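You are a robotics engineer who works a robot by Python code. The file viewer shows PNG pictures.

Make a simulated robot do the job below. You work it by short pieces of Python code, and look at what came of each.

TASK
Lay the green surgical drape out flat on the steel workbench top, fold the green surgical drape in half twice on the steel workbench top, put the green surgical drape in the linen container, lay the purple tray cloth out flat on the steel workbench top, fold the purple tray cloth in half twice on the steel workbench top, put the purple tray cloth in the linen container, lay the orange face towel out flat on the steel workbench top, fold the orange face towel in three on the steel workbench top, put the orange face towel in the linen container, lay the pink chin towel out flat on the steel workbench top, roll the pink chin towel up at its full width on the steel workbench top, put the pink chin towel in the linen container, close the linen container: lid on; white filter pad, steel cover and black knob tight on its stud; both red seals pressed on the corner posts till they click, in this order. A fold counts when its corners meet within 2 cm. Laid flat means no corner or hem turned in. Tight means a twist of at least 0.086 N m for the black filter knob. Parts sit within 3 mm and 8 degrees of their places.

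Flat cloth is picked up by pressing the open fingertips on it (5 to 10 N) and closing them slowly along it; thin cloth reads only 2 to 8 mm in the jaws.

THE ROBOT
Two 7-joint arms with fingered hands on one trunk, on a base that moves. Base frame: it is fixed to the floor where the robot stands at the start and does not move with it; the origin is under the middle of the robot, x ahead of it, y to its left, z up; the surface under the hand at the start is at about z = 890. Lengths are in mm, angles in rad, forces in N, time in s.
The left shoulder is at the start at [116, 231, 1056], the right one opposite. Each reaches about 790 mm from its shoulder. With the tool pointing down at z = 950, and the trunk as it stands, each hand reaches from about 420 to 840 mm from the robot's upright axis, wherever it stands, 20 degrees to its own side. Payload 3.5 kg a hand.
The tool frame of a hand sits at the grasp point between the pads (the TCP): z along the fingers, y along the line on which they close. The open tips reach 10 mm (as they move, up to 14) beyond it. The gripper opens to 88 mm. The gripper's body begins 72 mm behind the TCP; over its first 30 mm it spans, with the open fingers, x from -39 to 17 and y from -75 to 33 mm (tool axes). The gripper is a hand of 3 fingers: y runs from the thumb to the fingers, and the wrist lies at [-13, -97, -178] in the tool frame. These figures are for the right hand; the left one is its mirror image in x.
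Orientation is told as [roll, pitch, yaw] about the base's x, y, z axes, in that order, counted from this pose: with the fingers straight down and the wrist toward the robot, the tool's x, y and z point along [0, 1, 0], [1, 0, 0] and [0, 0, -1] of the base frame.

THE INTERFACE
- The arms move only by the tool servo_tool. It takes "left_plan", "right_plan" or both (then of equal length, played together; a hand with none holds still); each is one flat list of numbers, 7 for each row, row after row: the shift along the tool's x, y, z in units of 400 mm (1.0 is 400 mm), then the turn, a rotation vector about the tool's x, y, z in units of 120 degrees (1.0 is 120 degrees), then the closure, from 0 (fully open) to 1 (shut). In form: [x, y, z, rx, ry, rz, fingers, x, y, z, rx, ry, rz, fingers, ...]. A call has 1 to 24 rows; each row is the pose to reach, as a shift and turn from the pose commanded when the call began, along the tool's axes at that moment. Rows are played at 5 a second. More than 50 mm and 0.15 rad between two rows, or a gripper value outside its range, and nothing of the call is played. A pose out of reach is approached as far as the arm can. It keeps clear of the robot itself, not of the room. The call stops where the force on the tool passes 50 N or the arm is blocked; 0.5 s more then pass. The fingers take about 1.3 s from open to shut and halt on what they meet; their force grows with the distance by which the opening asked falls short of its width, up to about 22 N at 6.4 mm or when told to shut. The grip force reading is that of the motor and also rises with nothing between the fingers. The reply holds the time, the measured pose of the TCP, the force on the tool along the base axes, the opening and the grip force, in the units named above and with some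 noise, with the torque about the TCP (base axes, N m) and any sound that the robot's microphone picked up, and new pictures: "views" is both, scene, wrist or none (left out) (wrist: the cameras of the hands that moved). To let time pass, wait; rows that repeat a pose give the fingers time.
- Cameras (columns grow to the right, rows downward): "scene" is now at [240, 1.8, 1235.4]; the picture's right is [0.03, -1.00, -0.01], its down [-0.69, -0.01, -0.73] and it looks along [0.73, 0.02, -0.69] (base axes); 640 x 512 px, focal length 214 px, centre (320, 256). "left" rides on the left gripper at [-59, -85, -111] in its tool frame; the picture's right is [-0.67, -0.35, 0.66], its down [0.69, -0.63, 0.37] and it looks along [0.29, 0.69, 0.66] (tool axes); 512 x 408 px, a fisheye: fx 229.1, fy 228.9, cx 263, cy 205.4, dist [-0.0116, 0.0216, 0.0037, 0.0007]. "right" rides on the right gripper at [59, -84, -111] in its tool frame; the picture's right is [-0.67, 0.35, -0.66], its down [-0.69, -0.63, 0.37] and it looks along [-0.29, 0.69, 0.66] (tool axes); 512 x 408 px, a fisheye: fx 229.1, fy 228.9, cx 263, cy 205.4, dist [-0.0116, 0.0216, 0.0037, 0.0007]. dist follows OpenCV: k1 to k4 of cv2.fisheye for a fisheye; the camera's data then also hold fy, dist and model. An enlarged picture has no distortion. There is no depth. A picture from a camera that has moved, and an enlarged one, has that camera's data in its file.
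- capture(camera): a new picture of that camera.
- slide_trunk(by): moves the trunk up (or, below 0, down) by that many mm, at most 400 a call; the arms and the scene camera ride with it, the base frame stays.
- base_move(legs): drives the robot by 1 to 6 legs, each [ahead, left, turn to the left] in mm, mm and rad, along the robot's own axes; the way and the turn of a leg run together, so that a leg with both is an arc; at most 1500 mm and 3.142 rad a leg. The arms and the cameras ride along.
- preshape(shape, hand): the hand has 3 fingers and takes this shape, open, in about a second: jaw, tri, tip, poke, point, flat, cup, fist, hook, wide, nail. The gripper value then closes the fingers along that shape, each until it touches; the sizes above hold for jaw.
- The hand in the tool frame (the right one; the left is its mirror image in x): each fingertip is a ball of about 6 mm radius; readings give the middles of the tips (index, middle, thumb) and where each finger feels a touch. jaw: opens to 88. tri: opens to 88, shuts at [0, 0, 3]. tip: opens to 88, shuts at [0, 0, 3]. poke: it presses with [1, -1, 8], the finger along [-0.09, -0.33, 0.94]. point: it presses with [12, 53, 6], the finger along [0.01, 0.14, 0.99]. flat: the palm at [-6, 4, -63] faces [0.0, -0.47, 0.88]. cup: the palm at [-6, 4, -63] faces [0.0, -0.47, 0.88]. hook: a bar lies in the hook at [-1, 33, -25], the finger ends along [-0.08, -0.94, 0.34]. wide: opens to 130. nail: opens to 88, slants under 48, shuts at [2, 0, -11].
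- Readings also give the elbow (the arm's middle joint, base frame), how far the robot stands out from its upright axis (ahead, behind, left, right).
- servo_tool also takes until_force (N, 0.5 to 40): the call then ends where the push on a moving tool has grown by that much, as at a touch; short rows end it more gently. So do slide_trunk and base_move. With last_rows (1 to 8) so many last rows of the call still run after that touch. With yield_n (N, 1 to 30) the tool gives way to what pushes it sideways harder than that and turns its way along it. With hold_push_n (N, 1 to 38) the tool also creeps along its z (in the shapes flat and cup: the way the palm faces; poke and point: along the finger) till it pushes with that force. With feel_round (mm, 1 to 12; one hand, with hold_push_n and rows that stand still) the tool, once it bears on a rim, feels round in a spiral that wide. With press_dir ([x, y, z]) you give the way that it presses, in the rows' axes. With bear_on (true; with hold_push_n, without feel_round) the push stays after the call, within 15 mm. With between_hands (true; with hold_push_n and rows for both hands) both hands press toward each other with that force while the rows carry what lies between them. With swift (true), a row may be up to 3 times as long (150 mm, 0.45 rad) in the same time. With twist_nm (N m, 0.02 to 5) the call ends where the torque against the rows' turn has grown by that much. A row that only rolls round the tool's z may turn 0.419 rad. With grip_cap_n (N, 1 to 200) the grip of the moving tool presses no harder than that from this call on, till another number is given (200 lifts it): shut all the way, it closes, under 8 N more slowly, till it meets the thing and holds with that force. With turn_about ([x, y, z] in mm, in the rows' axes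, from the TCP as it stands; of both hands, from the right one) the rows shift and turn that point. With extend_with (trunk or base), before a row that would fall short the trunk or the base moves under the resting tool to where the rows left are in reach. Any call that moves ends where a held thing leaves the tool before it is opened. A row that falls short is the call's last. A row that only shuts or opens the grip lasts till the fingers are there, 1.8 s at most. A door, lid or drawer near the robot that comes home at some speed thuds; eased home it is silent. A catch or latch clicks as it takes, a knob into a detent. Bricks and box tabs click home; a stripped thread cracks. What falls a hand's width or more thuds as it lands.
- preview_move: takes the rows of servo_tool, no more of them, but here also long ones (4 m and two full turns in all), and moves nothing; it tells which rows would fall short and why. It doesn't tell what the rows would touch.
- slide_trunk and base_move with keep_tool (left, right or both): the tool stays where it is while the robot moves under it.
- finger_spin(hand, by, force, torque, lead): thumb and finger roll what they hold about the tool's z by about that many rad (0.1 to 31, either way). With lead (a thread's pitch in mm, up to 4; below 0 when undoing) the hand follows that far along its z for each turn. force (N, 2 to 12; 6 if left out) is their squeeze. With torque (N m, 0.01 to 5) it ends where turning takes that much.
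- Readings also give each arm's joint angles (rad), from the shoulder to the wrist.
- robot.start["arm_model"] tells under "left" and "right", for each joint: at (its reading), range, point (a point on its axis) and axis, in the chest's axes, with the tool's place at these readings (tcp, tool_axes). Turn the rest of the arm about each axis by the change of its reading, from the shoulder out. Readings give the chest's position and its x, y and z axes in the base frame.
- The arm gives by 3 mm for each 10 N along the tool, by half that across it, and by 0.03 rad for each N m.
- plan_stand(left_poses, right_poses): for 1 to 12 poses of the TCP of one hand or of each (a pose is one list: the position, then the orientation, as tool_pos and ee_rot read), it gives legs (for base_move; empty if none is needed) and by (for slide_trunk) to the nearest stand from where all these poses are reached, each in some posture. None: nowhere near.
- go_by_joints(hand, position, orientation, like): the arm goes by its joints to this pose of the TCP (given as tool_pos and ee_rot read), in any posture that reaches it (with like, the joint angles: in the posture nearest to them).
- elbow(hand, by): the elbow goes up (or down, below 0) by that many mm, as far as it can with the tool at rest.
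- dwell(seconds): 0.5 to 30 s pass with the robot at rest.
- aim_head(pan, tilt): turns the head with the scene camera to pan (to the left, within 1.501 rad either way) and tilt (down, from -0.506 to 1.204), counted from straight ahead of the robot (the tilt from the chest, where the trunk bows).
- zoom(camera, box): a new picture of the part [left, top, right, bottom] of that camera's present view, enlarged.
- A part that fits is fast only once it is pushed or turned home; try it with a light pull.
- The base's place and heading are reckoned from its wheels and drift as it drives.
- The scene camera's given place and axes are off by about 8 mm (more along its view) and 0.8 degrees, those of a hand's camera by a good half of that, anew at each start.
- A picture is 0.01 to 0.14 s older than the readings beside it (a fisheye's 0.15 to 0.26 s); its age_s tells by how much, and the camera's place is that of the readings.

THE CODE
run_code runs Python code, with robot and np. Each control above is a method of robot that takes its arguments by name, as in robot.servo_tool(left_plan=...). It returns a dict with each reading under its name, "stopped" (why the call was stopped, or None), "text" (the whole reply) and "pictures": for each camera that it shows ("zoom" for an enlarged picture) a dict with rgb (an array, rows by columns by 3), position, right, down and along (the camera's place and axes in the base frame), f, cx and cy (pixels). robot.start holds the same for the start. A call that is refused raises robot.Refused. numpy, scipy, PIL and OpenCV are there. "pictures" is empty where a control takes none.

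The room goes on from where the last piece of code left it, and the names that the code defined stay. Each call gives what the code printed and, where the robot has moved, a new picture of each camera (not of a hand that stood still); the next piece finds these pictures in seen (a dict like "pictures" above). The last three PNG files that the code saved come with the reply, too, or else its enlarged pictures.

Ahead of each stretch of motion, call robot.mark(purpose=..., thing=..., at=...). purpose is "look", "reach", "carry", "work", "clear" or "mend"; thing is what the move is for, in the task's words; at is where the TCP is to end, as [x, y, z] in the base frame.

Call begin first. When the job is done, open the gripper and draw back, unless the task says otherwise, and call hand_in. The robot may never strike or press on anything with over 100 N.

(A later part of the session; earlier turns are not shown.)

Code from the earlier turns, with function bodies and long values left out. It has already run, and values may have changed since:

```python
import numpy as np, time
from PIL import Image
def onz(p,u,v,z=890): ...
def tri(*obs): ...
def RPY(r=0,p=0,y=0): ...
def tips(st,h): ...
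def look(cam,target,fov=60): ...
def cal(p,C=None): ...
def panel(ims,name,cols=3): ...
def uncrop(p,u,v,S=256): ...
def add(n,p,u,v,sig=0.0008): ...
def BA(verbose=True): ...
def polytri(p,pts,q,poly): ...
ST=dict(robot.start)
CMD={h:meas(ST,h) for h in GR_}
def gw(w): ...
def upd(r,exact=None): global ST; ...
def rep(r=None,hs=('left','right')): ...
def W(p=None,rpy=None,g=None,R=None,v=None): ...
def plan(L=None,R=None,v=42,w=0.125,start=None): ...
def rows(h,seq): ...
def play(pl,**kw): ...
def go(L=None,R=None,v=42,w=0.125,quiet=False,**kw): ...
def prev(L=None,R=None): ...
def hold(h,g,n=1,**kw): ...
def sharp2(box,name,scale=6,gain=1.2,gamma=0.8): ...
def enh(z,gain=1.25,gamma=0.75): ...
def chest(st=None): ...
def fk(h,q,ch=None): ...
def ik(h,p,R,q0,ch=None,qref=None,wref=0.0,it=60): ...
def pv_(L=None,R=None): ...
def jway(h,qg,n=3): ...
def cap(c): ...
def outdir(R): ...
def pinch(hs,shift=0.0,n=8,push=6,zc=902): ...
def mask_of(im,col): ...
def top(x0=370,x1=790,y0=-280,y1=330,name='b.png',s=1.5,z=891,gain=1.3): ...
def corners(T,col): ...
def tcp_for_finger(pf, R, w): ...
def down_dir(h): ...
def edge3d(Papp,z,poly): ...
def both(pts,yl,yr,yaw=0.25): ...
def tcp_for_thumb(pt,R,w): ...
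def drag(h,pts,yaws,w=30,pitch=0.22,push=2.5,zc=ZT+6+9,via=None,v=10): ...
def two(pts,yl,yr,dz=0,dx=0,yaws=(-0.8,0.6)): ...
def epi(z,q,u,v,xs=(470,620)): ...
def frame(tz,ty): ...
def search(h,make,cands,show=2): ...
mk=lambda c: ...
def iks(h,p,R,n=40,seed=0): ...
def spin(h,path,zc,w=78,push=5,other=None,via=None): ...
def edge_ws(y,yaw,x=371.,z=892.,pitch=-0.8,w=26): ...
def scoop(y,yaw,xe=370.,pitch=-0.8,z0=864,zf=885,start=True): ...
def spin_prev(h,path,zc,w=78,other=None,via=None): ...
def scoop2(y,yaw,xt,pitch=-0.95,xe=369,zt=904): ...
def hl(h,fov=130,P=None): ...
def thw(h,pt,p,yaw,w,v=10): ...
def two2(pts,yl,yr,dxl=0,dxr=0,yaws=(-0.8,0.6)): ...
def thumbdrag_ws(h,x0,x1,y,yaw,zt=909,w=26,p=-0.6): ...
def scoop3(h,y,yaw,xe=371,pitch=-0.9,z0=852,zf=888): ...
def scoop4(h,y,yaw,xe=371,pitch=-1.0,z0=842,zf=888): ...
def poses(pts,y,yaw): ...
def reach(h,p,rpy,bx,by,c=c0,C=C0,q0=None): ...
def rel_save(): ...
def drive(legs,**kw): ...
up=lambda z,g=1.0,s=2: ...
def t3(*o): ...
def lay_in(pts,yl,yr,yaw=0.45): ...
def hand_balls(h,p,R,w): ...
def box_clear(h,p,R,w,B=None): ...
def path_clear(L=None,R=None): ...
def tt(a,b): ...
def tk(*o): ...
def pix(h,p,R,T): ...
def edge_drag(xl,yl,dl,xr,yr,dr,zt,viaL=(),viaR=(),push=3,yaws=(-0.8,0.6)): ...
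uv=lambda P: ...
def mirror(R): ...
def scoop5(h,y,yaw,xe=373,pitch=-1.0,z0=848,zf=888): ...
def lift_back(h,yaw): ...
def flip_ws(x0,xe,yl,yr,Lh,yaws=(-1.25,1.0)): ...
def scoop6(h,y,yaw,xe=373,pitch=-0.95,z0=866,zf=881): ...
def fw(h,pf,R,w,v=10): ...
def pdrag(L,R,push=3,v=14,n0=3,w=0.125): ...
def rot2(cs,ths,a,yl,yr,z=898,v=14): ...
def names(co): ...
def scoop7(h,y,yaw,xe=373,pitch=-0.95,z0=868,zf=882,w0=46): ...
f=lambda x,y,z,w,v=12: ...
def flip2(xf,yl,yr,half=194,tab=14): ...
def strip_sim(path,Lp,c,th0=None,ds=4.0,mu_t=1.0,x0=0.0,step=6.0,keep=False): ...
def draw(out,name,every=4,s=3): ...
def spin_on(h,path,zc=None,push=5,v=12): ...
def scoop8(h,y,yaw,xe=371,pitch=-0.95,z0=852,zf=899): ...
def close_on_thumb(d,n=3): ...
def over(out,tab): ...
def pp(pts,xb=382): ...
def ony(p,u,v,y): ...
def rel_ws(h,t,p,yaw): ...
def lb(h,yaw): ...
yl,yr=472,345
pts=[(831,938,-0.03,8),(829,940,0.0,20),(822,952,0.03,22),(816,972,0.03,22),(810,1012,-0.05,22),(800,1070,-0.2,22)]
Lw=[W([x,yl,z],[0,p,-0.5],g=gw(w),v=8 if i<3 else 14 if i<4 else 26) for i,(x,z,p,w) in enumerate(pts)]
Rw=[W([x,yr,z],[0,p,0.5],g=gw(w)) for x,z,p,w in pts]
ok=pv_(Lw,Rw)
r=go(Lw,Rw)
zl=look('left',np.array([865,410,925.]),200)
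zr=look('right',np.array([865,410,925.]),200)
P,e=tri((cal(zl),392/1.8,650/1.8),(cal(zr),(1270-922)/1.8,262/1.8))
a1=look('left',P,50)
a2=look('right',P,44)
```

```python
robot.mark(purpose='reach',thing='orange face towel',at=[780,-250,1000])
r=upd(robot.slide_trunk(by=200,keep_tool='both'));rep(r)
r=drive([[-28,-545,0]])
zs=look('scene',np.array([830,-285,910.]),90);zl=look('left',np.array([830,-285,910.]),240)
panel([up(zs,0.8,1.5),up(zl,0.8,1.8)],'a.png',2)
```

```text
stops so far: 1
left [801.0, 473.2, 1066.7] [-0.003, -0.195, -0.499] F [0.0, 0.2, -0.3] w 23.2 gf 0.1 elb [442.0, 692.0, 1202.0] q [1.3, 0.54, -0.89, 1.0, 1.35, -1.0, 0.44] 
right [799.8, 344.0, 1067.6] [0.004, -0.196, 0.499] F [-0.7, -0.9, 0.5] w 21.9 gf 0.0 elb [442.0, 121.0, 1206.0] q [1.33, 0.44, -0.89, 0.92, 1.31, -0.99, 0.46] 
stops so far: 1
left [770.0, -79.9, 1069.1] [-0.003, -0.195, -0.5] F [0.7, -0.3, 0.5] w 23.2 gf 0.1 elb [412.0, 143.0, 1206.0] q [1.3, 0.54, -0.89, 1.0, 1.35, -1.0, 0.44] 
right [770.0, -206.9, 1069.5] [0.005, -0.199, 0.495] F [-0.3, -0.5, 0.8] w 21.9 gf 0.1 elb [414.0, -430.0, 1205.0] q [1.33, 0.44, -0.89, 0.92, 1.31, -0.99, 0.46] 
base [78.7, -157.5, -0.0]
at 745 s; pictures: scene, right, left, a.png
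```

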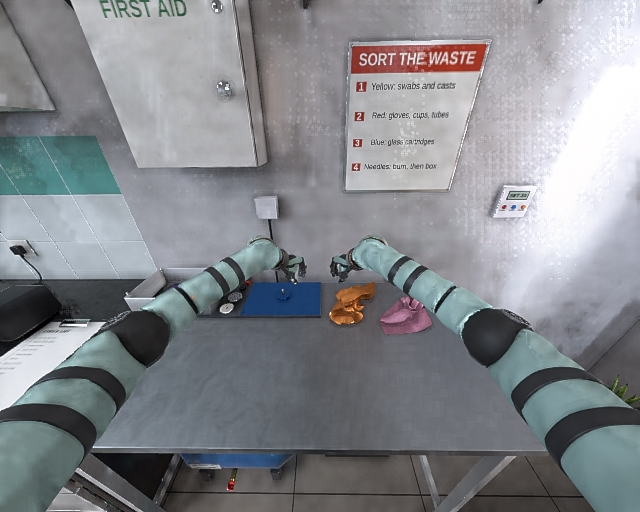

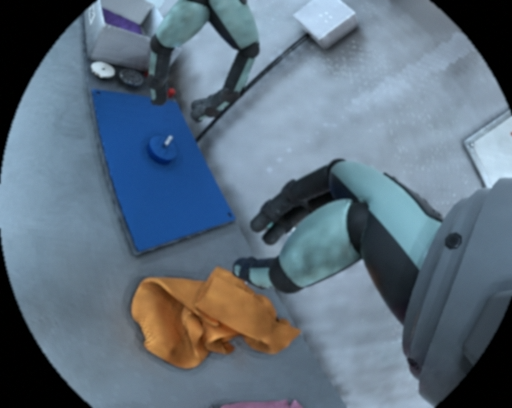

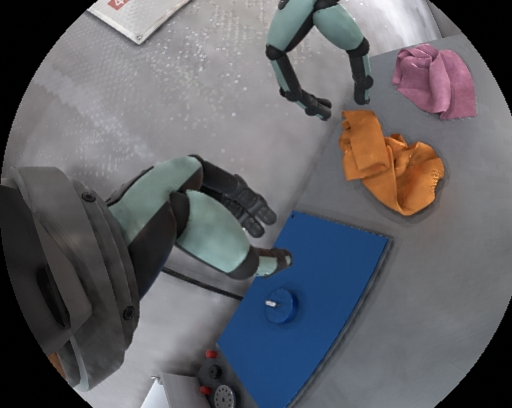

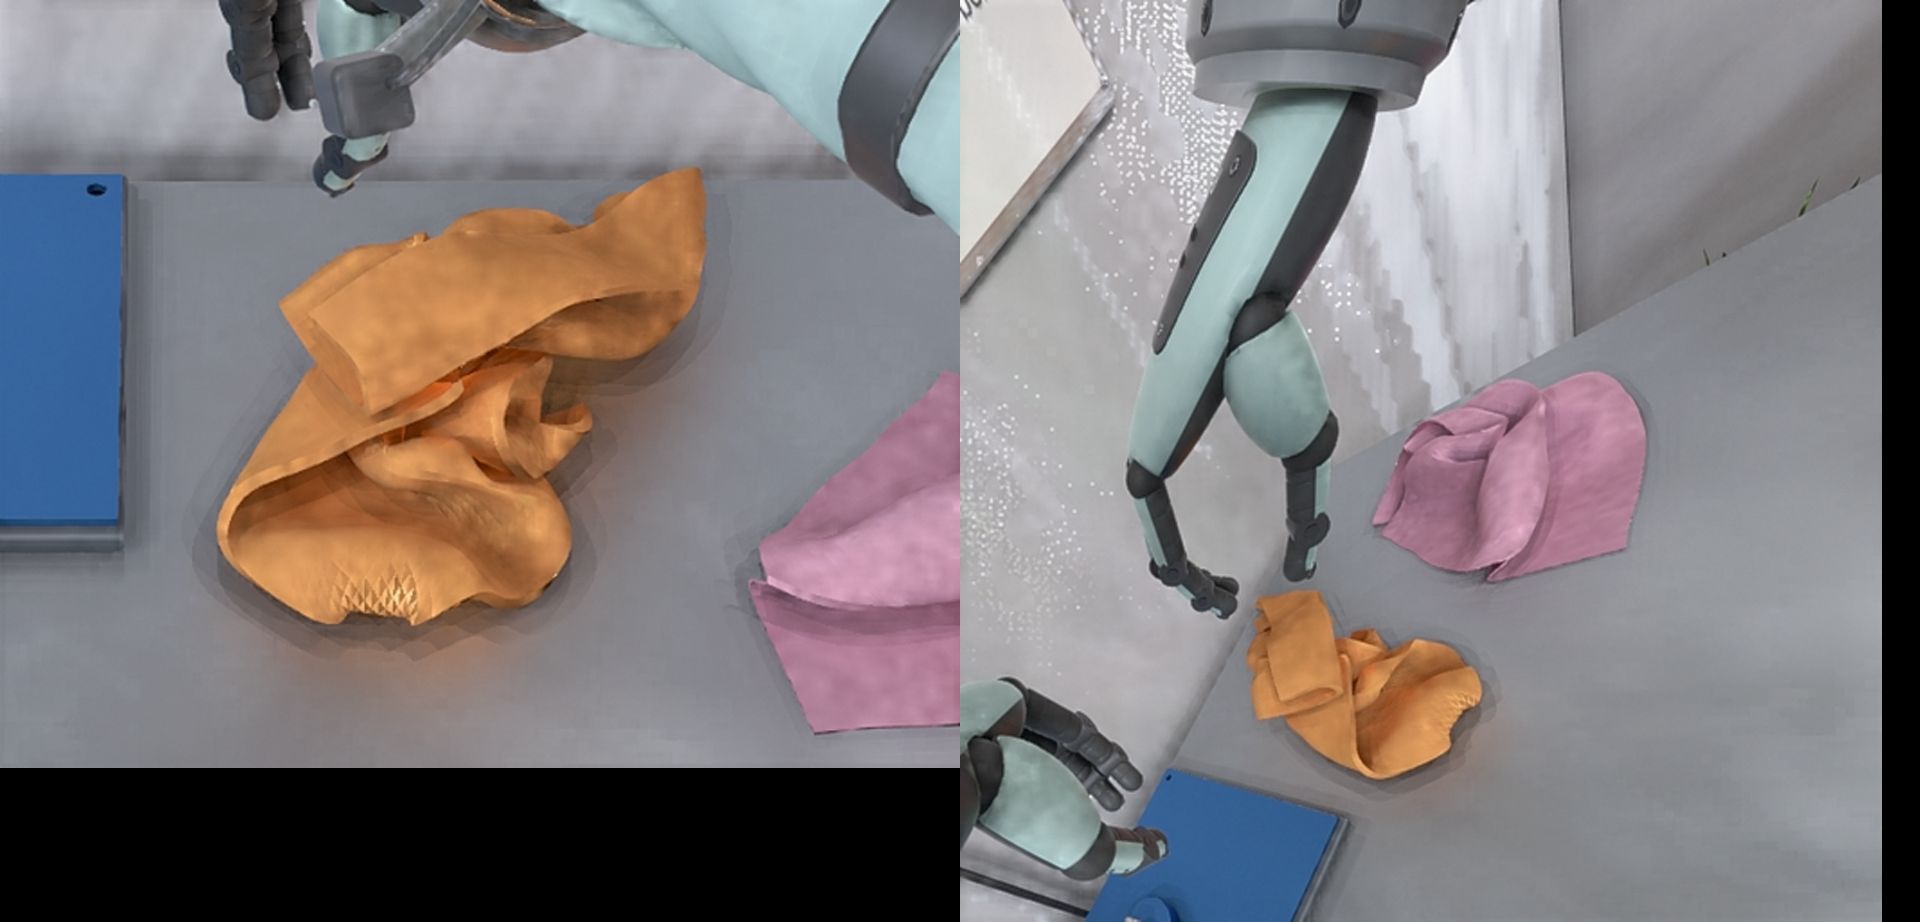

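```python
Pc=np.array([825,-270,915.])
zs=look('scene',Pc,56);zl=look('left',Pc,125);zr=look('right',Pc,180)
panel([up(zl,0.85,1.9),up(zr,0.85,1.9)],'b.png',2)
Image.fromarray(up(zs,0.9,2)).save('a.png')
```

```text
at 745 s; pictures: b.png, a.png
```

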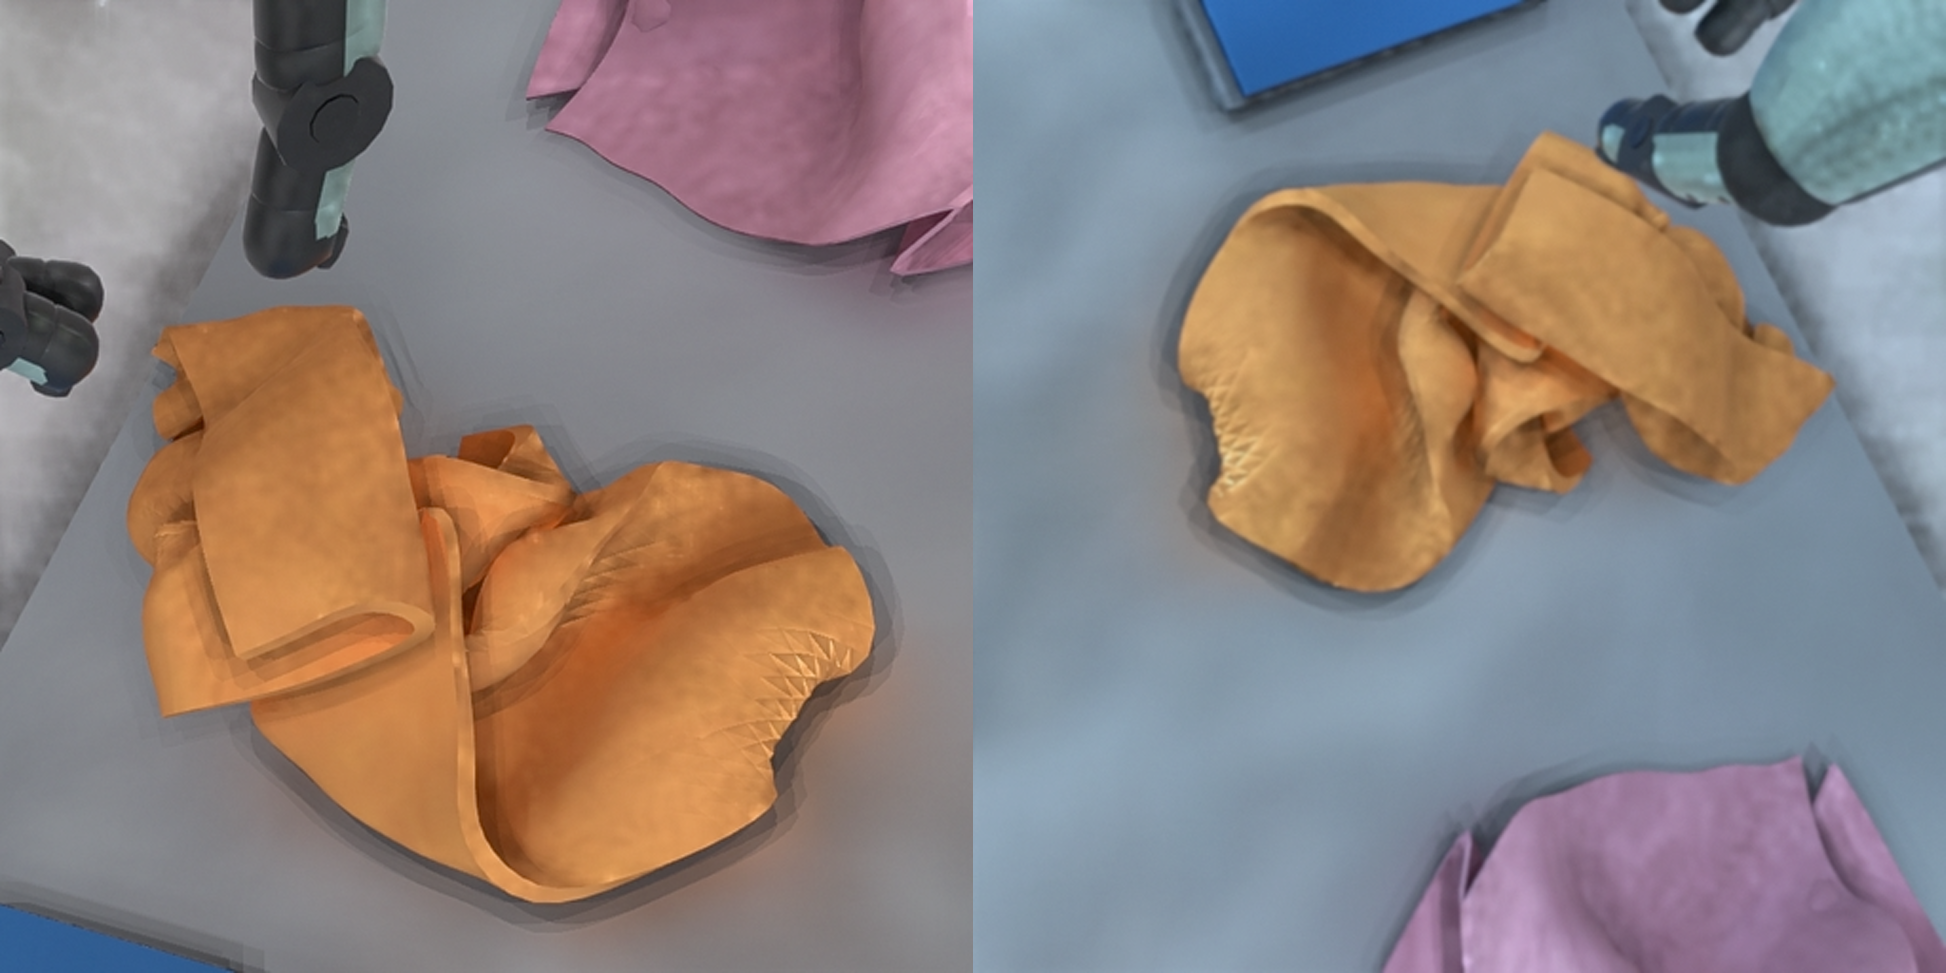

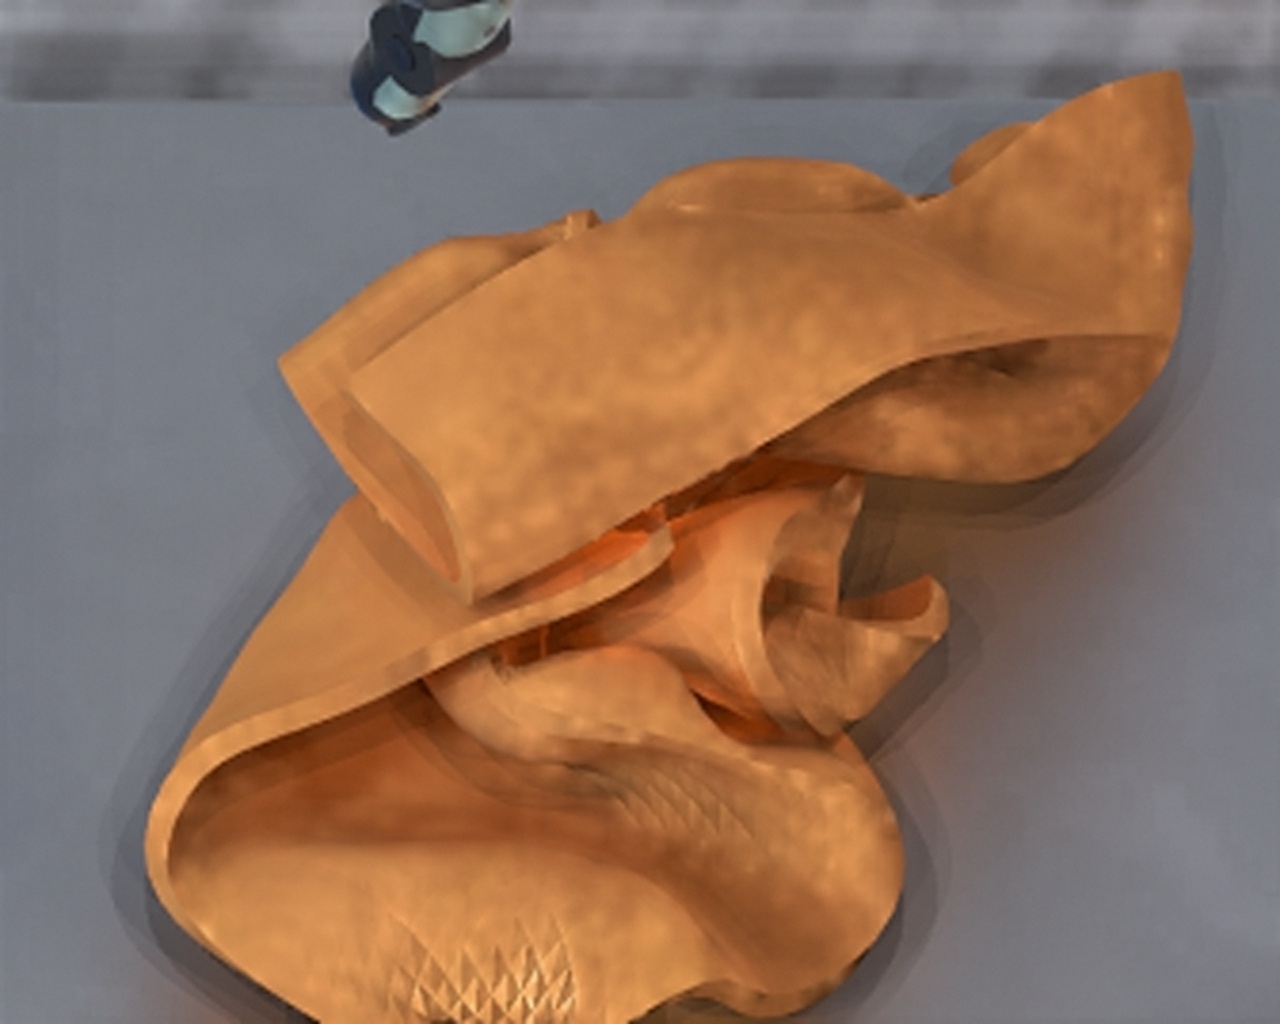

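```python
def t3v(s=None,l=None,r=None):
    o=[]
    if s: o.append((cal(zs),s[0]/2,s[1]/2))
    if l: o.append((cal(zl),l[0]/1.9,l[1]/1.9))
    if r: o.append((cal(zr),(r[0]-973)/1.9,r[1]/1.9))
    P,e=tri(*o);return P.round(1),e
print('A',t3v((350,380),(238,654),(1538,167)))
print('B',t3v((278,358),(165,715),(1547,132)))
print('U',t3v((470,600),(430,622),(1460,285)))
print('edge fold',t3v((670,545),(448,512),(1535,357)))
print('near notch L',t3v(None,(777,797),(1180,372)),'R',t3v(None,(850,672),(1212,512)))
print('far right',t3v((1178,72),(165,327),(1835,380)))
print('loop',t3v((148,840),(535,900),(1290,190)))
polytri(zl,[(u/1.9,v/1.9) for u,v in[(290,636),(340,612),(385,601),(222,600),(197,500),(300,688),(360,665),(465,760)]],zs,[(u/2,v/2) for u,v in[(680,205),(590,228),(470,298),(350,380),(410,435),(455,495),(470,600)]]);
```

```text
A (array([ 823.4, -217.7,  951. ]), [0.5, 0.7, 1.1])
B (array([ 850.5, -208.4,  933.3]), [0.5, 0.2, 0.4])
U (array([ 788.9, -236.3,  935.6]), [1.4, 0.9, 0.9])
edge fold (array([ 798.6, -268.7,  937.1]), [0.6, 1.8, 2.3])
near notch L (array([ 726. , -215. ,  907.2]), [0.9, 0.9]) R (array([ 725. , -250.7,  897.2]), [0.1, 0.1])
far right (array([ 952.7, -385.1,  917.5]), [1.6, 1.5, 2.9])
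loop (array([ 762.6, -184. ,  908.5]), [1.1, 5.4, 6.1])
(152.63157894736844, 334.7368421052632) [ 817.8 -228.8  942.3] [0.0, 0.0]
(178.94736842105263, 322.10526315789474) [ 802.6 -231.   949.2] [0.0, 0.0]
(202.63157894736844, 316.3157894736842) [ 792.6 -233.4  949.8] [0.0, 0.0]
(116.8421052631579, 315.7894736842105) [ 831.9 -231.5  954.7] [0.1, 0.1]
(103.6842105263158, 263.15789473684214) [ 849.6 -259.8  961.2] [0.0, 0.0]
(157.89473684210526, 362.10526315789474) [ 841.2 -240.6  898.3] [0.0, 0.0]
(189.47368421052633, 350.0) [ 815.5 -238.4  914.8] [0.1, 0.1]
(244.73684210526318, 400.0) [ 791.8 -227.4  915.2] [15.3, 15.3]
at 745 s; pictures: none, as the robot has not moved
```

```python
robot.mark(purpose='reach',thing='orange face towel',at=[818,-236,950])
r=upd(robot.slide_trunk(by=-200,keep_tool='both'));rep(r)
din=np.array([np.cos(-1.1),np.sin(-1.1),0]);Pe=np.array([811,-223,941.])
Lw=[thw('left',Pe-din*50+[0,0,45],-0.65,-0.95,34,30),thw('left',Pe-din*22+[0,0,2],-0.85,-1.08,36,18)]
Rw=[W([700,-320,1095],[0,-0.3,0.6]),W([670,-380,1090],[0,-0.35,0.7],g=gw(28))]
print(pv_(Lw+[thw('left',Pe+din*13,-0.85,-1.08,30)],Rw))
b=hand_balls('left',Lw[-1]['p'],Lw[-1]['R'],36);i=np.argmin(b[:,2]-b[:,3]);print(b[i],b[34])
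```

```text
stops so far: 1
left [767.9, -77.2, 1071.6] [-0.003, -0.196, -0.5] F [0.0, -0.3, -0.1] w 23.2 gf 0.1 elb [479.0, 173.0, 1089.0] q [1.8, 0.82, -0.77, 1.31, 1.67, -1.56, 0.82] 
right [769.7, -208.3, 1071.2] [0.003, -0.199, 0.495] F [-0.7, 0.2, 0.0] w 21.9 gf 0.0 elb [486.0, -464.0, 1090.0] q [1.83, 0.7, -0.75, 1.26, 1.61, -1.57, 0.85] 
(True, 14, 'every row is in reach')
[ 801.1 -203.6  942.2    7. ] [ 726.1  -35.6 1007.5   50. ]
at 749 s; pictures: scene
```

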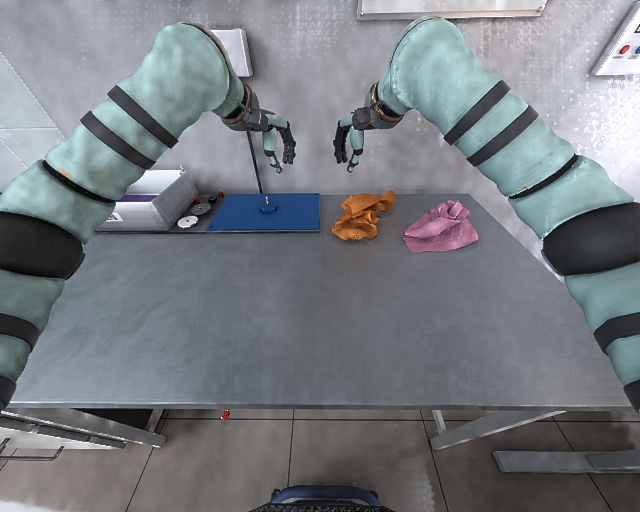

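```python
r=go(Lw,Rw)
print(tips(ST,'left'))
Pc=np.array([812,-220,945.])
zl=look('left',Pc,140);zs=look('scene',Pc,36);zr=look('right',Pc,80)
panel([up(zl,0.85,1.25),up(zs,0.85,1),up(zr,0.85,1.25)],'a.png',3)
```

```text
left joints allow a turn about the tool's z of: [0.698, -0.175] | right joints allow a turn about the tool's z of: [2.269, -1.396] | the left forearm leant on something, up to 24 N | stops so far: 2 | stopped in row 9 (left hand): the arm was blocked (forearm on something outside); the commanded pose is now the measured one
left [805.3, -209.7, 982.3] [0.007, -0.743, -1.015] F [0.3, 0.2, 0.5] w 36.1 gf 0.1 elb [483.0, 109.0, 955.0] q [1.44, 0.46, -0.51, 1.12, 1.68, -0.78, -0.33] 
right [682.1, -354.0, 1093.9] [-0.001, -0.33, 0.652] F [0.1, 0.1, -0.1] w 27.3 gf 0.0 elb [401.0, -612.0, 1058.0] q [1.49, 1.2, -0.45, 1.73, 1.91, -1.49, 0.63] 
[[ 811.4 -229.1  996.5]
 [ 822.9 -221.9  995.8]
 [ 797.2 -195.   965. ]]
at 751 s; pictures: scene, right, left, a.png
```

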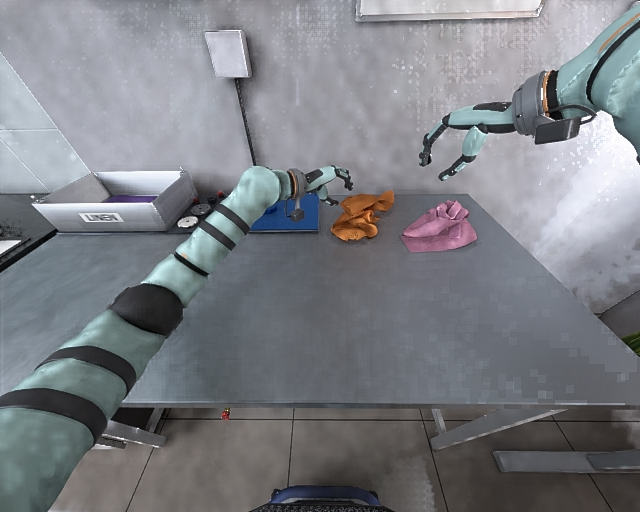

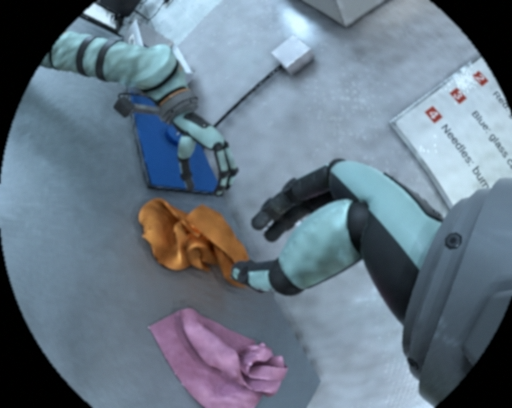

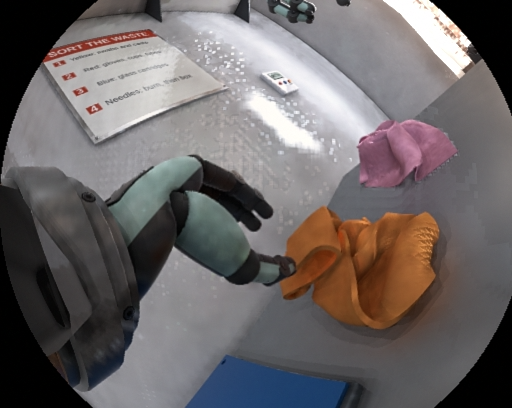

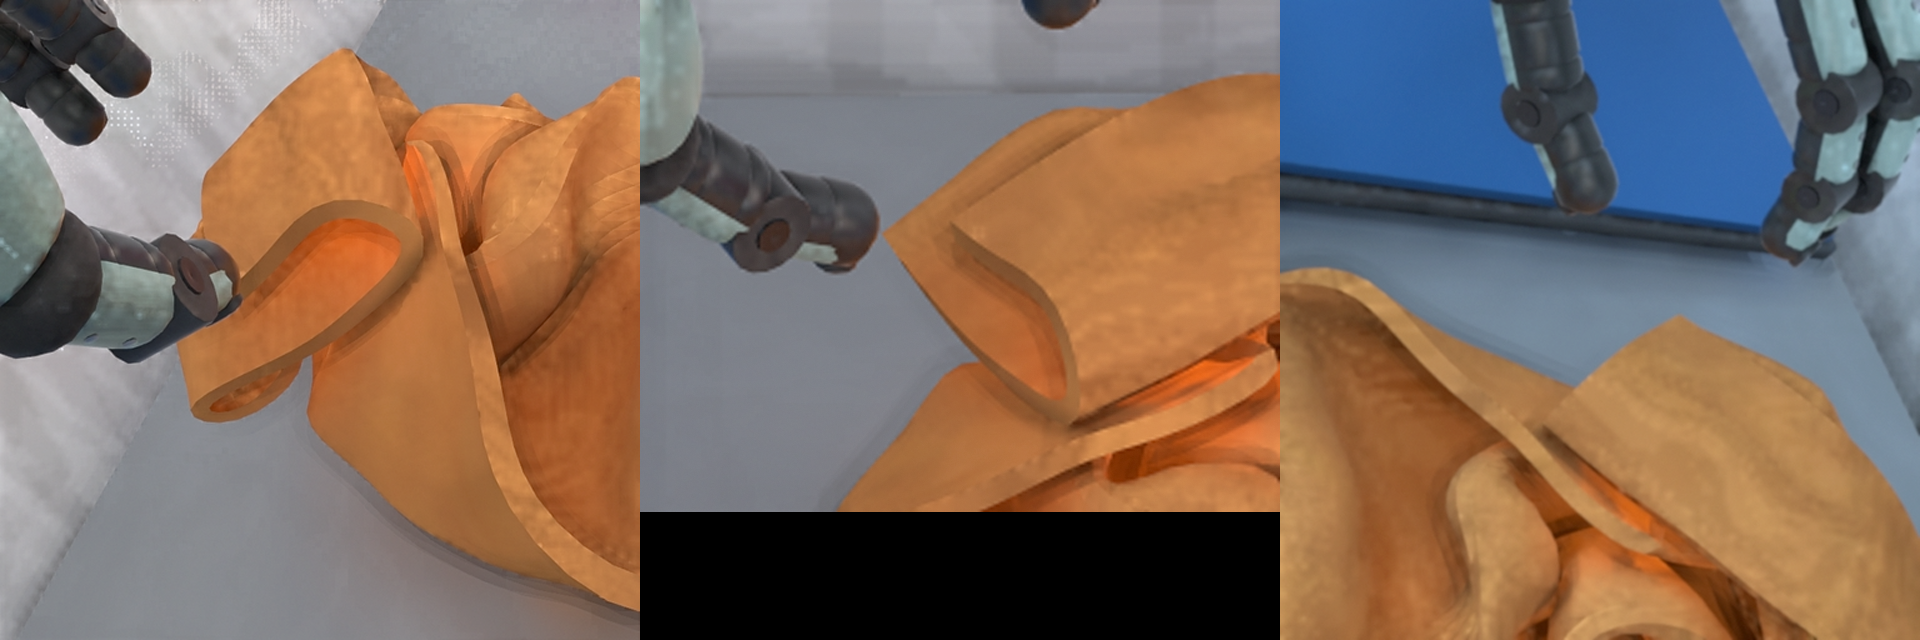

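```python
robot.mark(purpose='mend',thing='orange face towel',at=CMD['left'][0].round().tolist())
r=upd(robot.elbow(hand='left',by=85));rep(r,['left'])
print('A',tri((cal(zs),953-640,227),(cal(zr),1678-1280,316)) if 0 else tri((cal(zs),953-640,227),(cal(zr),(1678-1280)/1.25,316/1.25)))
poly=[(u-640,v) for u,v in[(886,234),(920,283),(965,340),(1020,392),(1065,420)]]
polytri(zl,[(u/1.25,v/1.25) for u,v in[(250,372),(300,347),(350,315),(400,280)]],zs,poly)
poly=[(u-640,v) for u,v in[(953,232),(990,258),(1030,285),(1060,330),(1075,380)]]
polytri(zl,[(u/1.25,v/1.25) for u,v in[(255,272),(290,235),(330,209),(380,212)]],zs,poly);
```

```text
the left forearm leant on something, up to 13 N | stops so far: 2
left [807.5, -208.5, 981.5] [0.007, -0.742, -1.012] F [-0.8, 0.2, 0.4] w 36.1 gf 0.1 elb [489.0, 146.0, 1035.0] q [1.7, 0.69, -1.16, 1.13, 2.31, -0.37, -0.65] 
A (array([ 828.3, -217.9,  946. ]), [0.7, 0.7])
(200.0, 297.6) [ 837.6 -213.8  929.6] [0.0, 0.0]
(240.0, 277.6) [ 825.3 -219.3  927.8] [0.0, 0.0]
(280.0, 252.0) [ 813.  -225.1  927.3] [0.0, 0.0]
(320.0, 224.0) [ 802.4 -232.2  926.4] [0.0, 0.0]
(204.0, 217.6) [ 818.4 -220.3  947.5] [0.0, 0.0]
(232.0, 188.0) [ 807.5 -224.9  949.3] [0.0, 0.0]
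(264.0, 167.2) [ 799.3 -230.   948.1] [0.0, 0.0]
(304.0, 169.6) [ 794.7 -234.5  940.6] [0.0, 0.0]
at 752 s; pictures: scene
```

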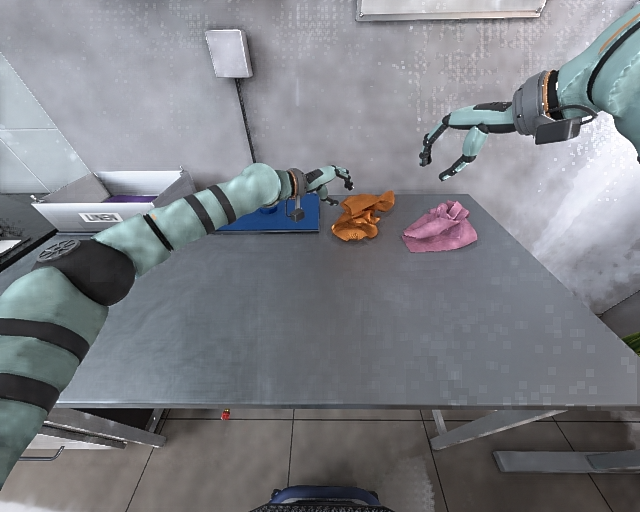

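```python
robot.mark(purpose='reach',thing='orange face towel',at=[820,-236,945])
din=np.array([np.cos(-1.02),np.sin(-1.02),0]);Pe=np.array([813,-222,938.])
Lw=[thw('left',Pe-din*18+[0,0,4],-0.76,-1.02,40,12),thw('left',Pe,-0.76,-1.02,40,8),thw('left',Pe+din*13,-0.76,-1.02,38,8)]
print(pv_(Lw,None))
r=go(Lw,None);print(tips(ST,'left'))
zl=hl('left',150);zs=look('scene',Pc,36);zr=look('right',Pc,80)
panel([up(zl,0.85,1.25),up(zs,0.85,1),up(zr,0.85,1.25)],'a.png',3)
```

```text
(True, 7, 'every row is in reach')
left joints allow a turn about the tool's z of: [0.349, -0.698] | stops so far: 2
left [826.8, -247.0, 956.0] [0.004, -0.756, -1.023] F [0.1, 0.4, -0.1] w 38.6 gf 0.0 elb [496.0, 89.0, 1008.0] q [1.67, 0.48, -1.04, 0.87, 2.38, -0.45, -0.83] 
[[ 833.4 -266.4  971.5]
 [ 846.  -259.   970.8]
 [ 818.  -232.5  937.1]]
at 755 s; pictures: scene, left, a.png
```

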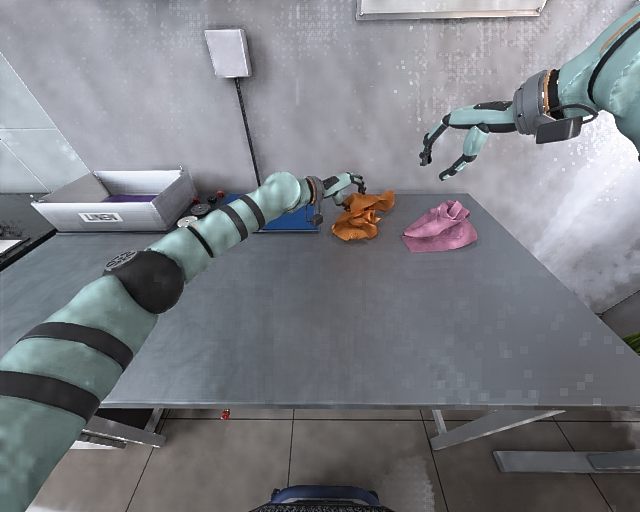

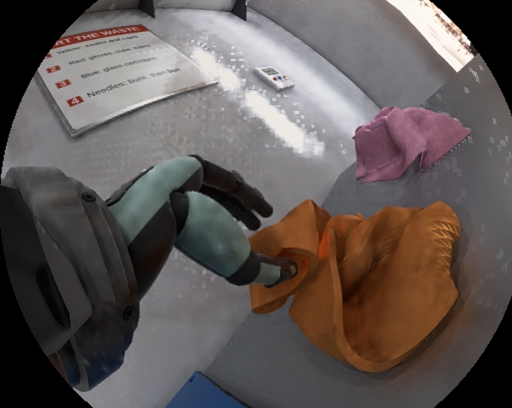

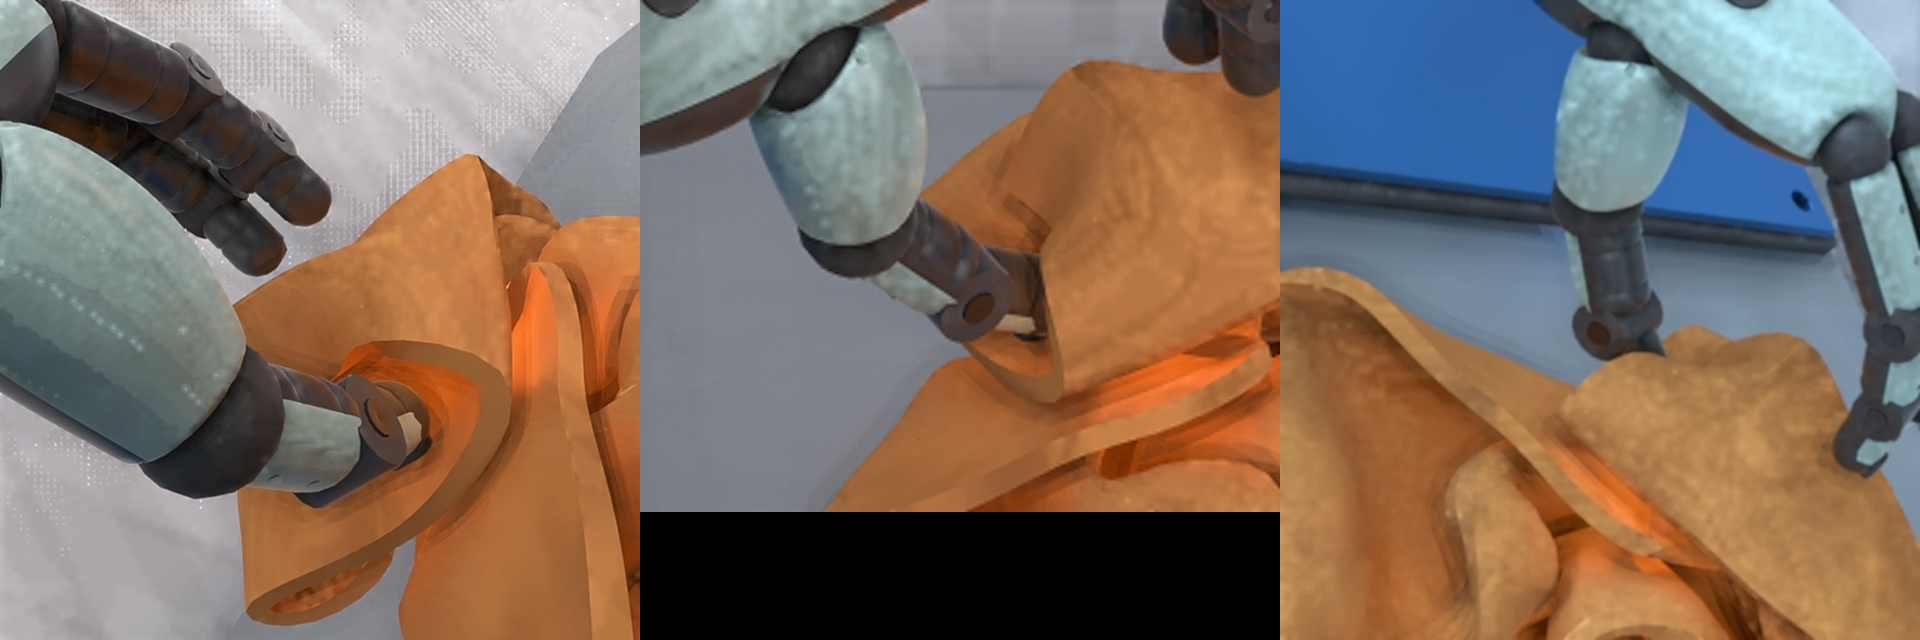

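```python
Pc=np.array([824,-236,944.])
zl=look('left',Pc,80);zs=look('scene',Pc,20);zr=look('right',Pc,45)
panel([up(zl,0.8,1.25),up(zs,0.8,1),up(zr,0.8,1.25)],'a.png',3)
```

```text
at 755 s; pictures: a.png
```

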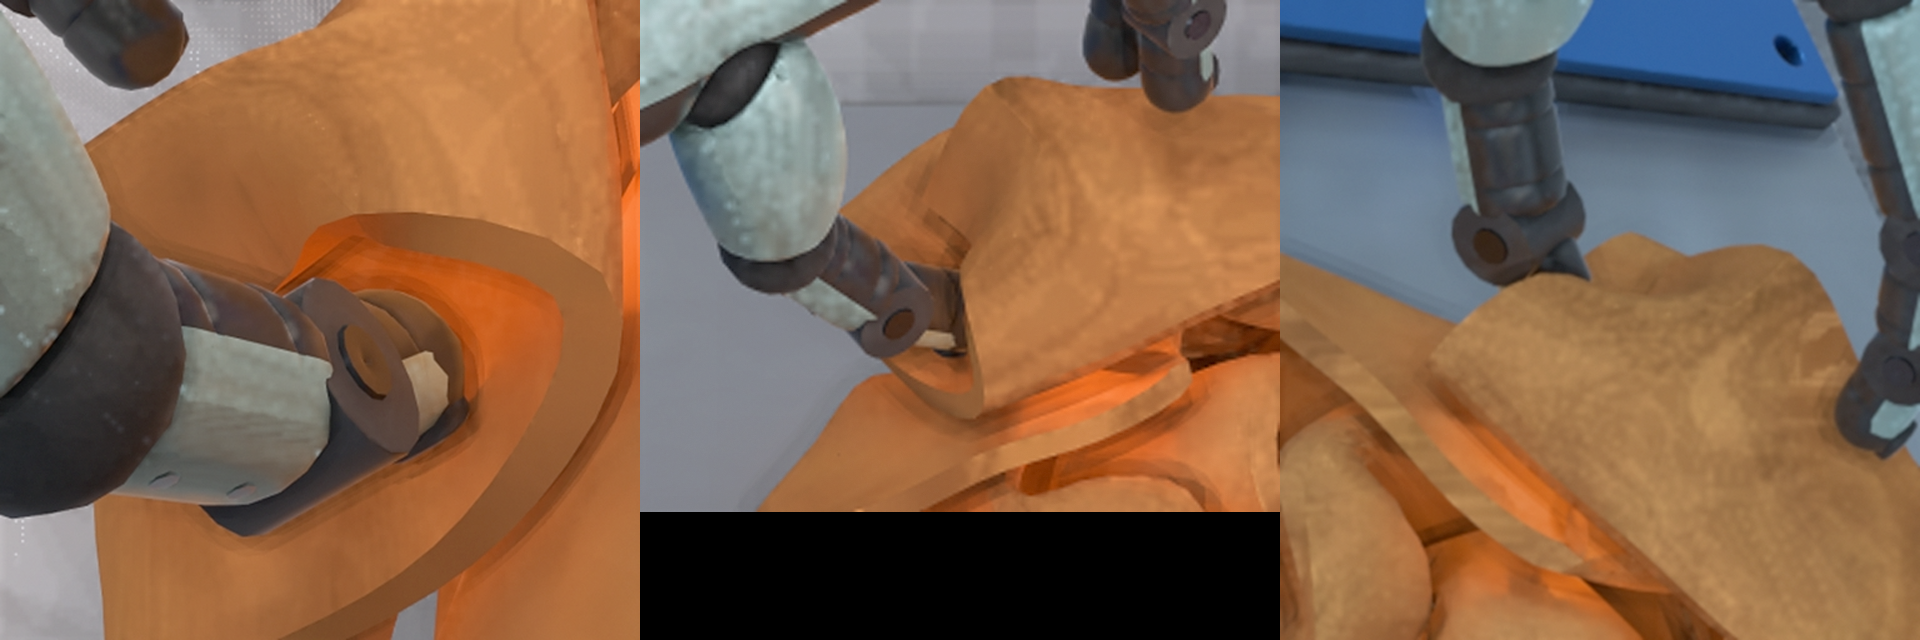

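```python
pt=np.array([821,-235,947.])
Lw=[thw('left',pt-[0,0,1],-0.76,-1.02,30,6),thw('left',pt,-0.76,-1.02,16,6),W(tcp_for_thumb(pt,RPY(0,-0.76,-1.02),4),g=1.0,v=6)]
pl=plan(Lw,None);pl['left']+=[pl['left'][-1]]*3
r=play(pl);rep(r,['left'])
Pc=CMD['left'][0]
zl=look('left',Pc,120);zs=look('scene',Pc,28);zr=look('right',Pc,60)
panel([up(zl,0.8,1.25),up(zs,0.8,1),up(zr,0.8,1.25)],'a.png',3)
```

```text
left joints allow a turn about the tool's z of: [0.349, -0.698] | stops so far: 2
left [822.2, -237.8, 954.0] [0.004, -0.756, -1.023] F [-0.1, 0.0, -1.4] w 0.3 gf 13.1 elb [495.0, 101.0, 1013.0] q [1.65, 0.53, -1.06, 0.94, 2.36, -0.43, -0.81]
at 757 s; pictures: scene, left, a.png
```

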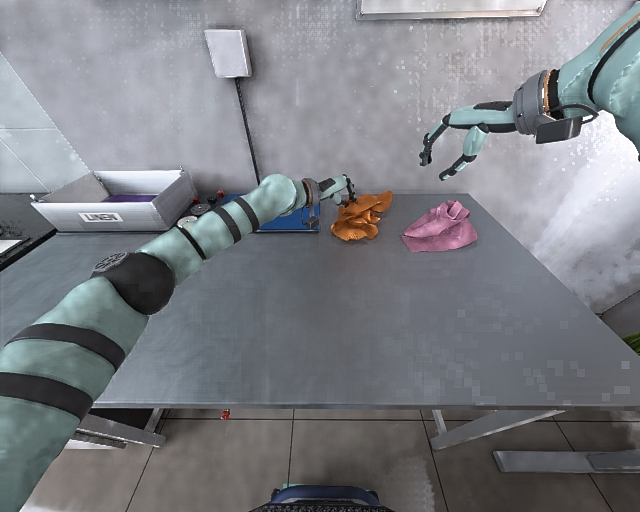

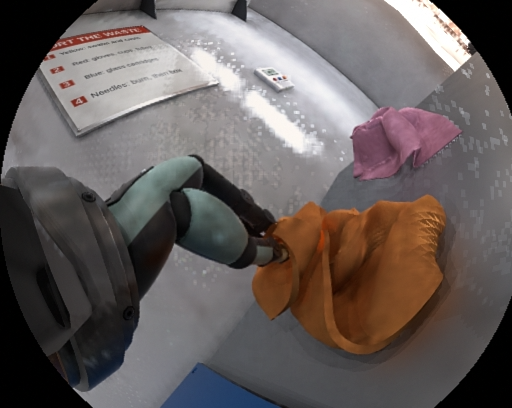

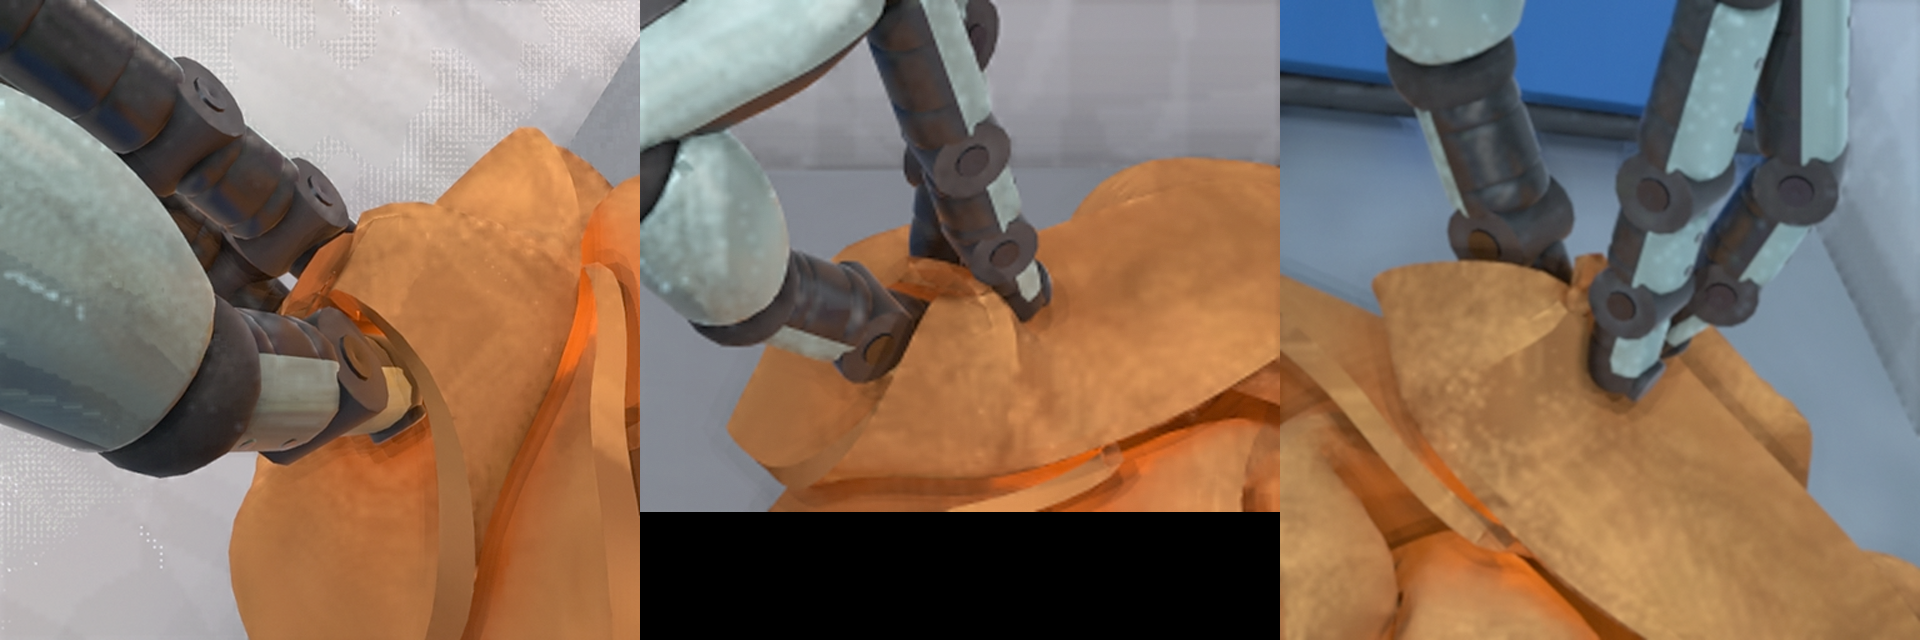

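```python
robot.mark(purpose='carry',thing='orange face towel',at=[560,-120,1330])
Lw=[W([812,-236,1010],[0,-0.6,-0.85],v=22),W([750,-215,1120],[0,-0.55,-0.65],v=34)]
Rw=[W(),W([650,-410,1070])]
print(pv_(Lw,None))
r=go(Lw,None)
r=upd(robot.slide_trunk(by=200));rep(r)
s=cap('scene');Image.fromarray(s['rgb']).resize((1280,1024),Image.LANCZOS).save('a.png')
```

```text
(True, 8, 'every row is in reach')
left joints allow a turn about the tool's z of: [1.222, 0.0] | stops so far: 2
left [748.7, -213.5, 1120.2] [-0.004, -0.552, -0.647] F [0.2, 0.4, 0.2] w 0.3 gf 12.7 elb [382.0, 67.0, 1293.0] q [2.78, 0.63, -2.41, 1.43, 2.44, -0.03, 0.31] 
stops so far: 2
left [749.3, -215.3, 1318.3] [-0.003, -0.542, -0.65] F [-0.2, 0.3, -0.3] w 0.3 gf 13.0 elb [405.0, 95.0, 1376.0] q [1.91, 0.59, -1.41, 1.02, 1.7, -0.63, 0.55] 
right [683.9, -352.5, 1291.4] [0.004, -0.327, 0.652] F [1.0, 0.7, -0.4] w 27.3 gf 0.1 elb [355.0, -581.0, 1288.0] q [1.37, 1.02, -0.64, 1.42, 1.88, -1.35, 0.39]
at 763 s; pictures: scene, right, left, a.png
```

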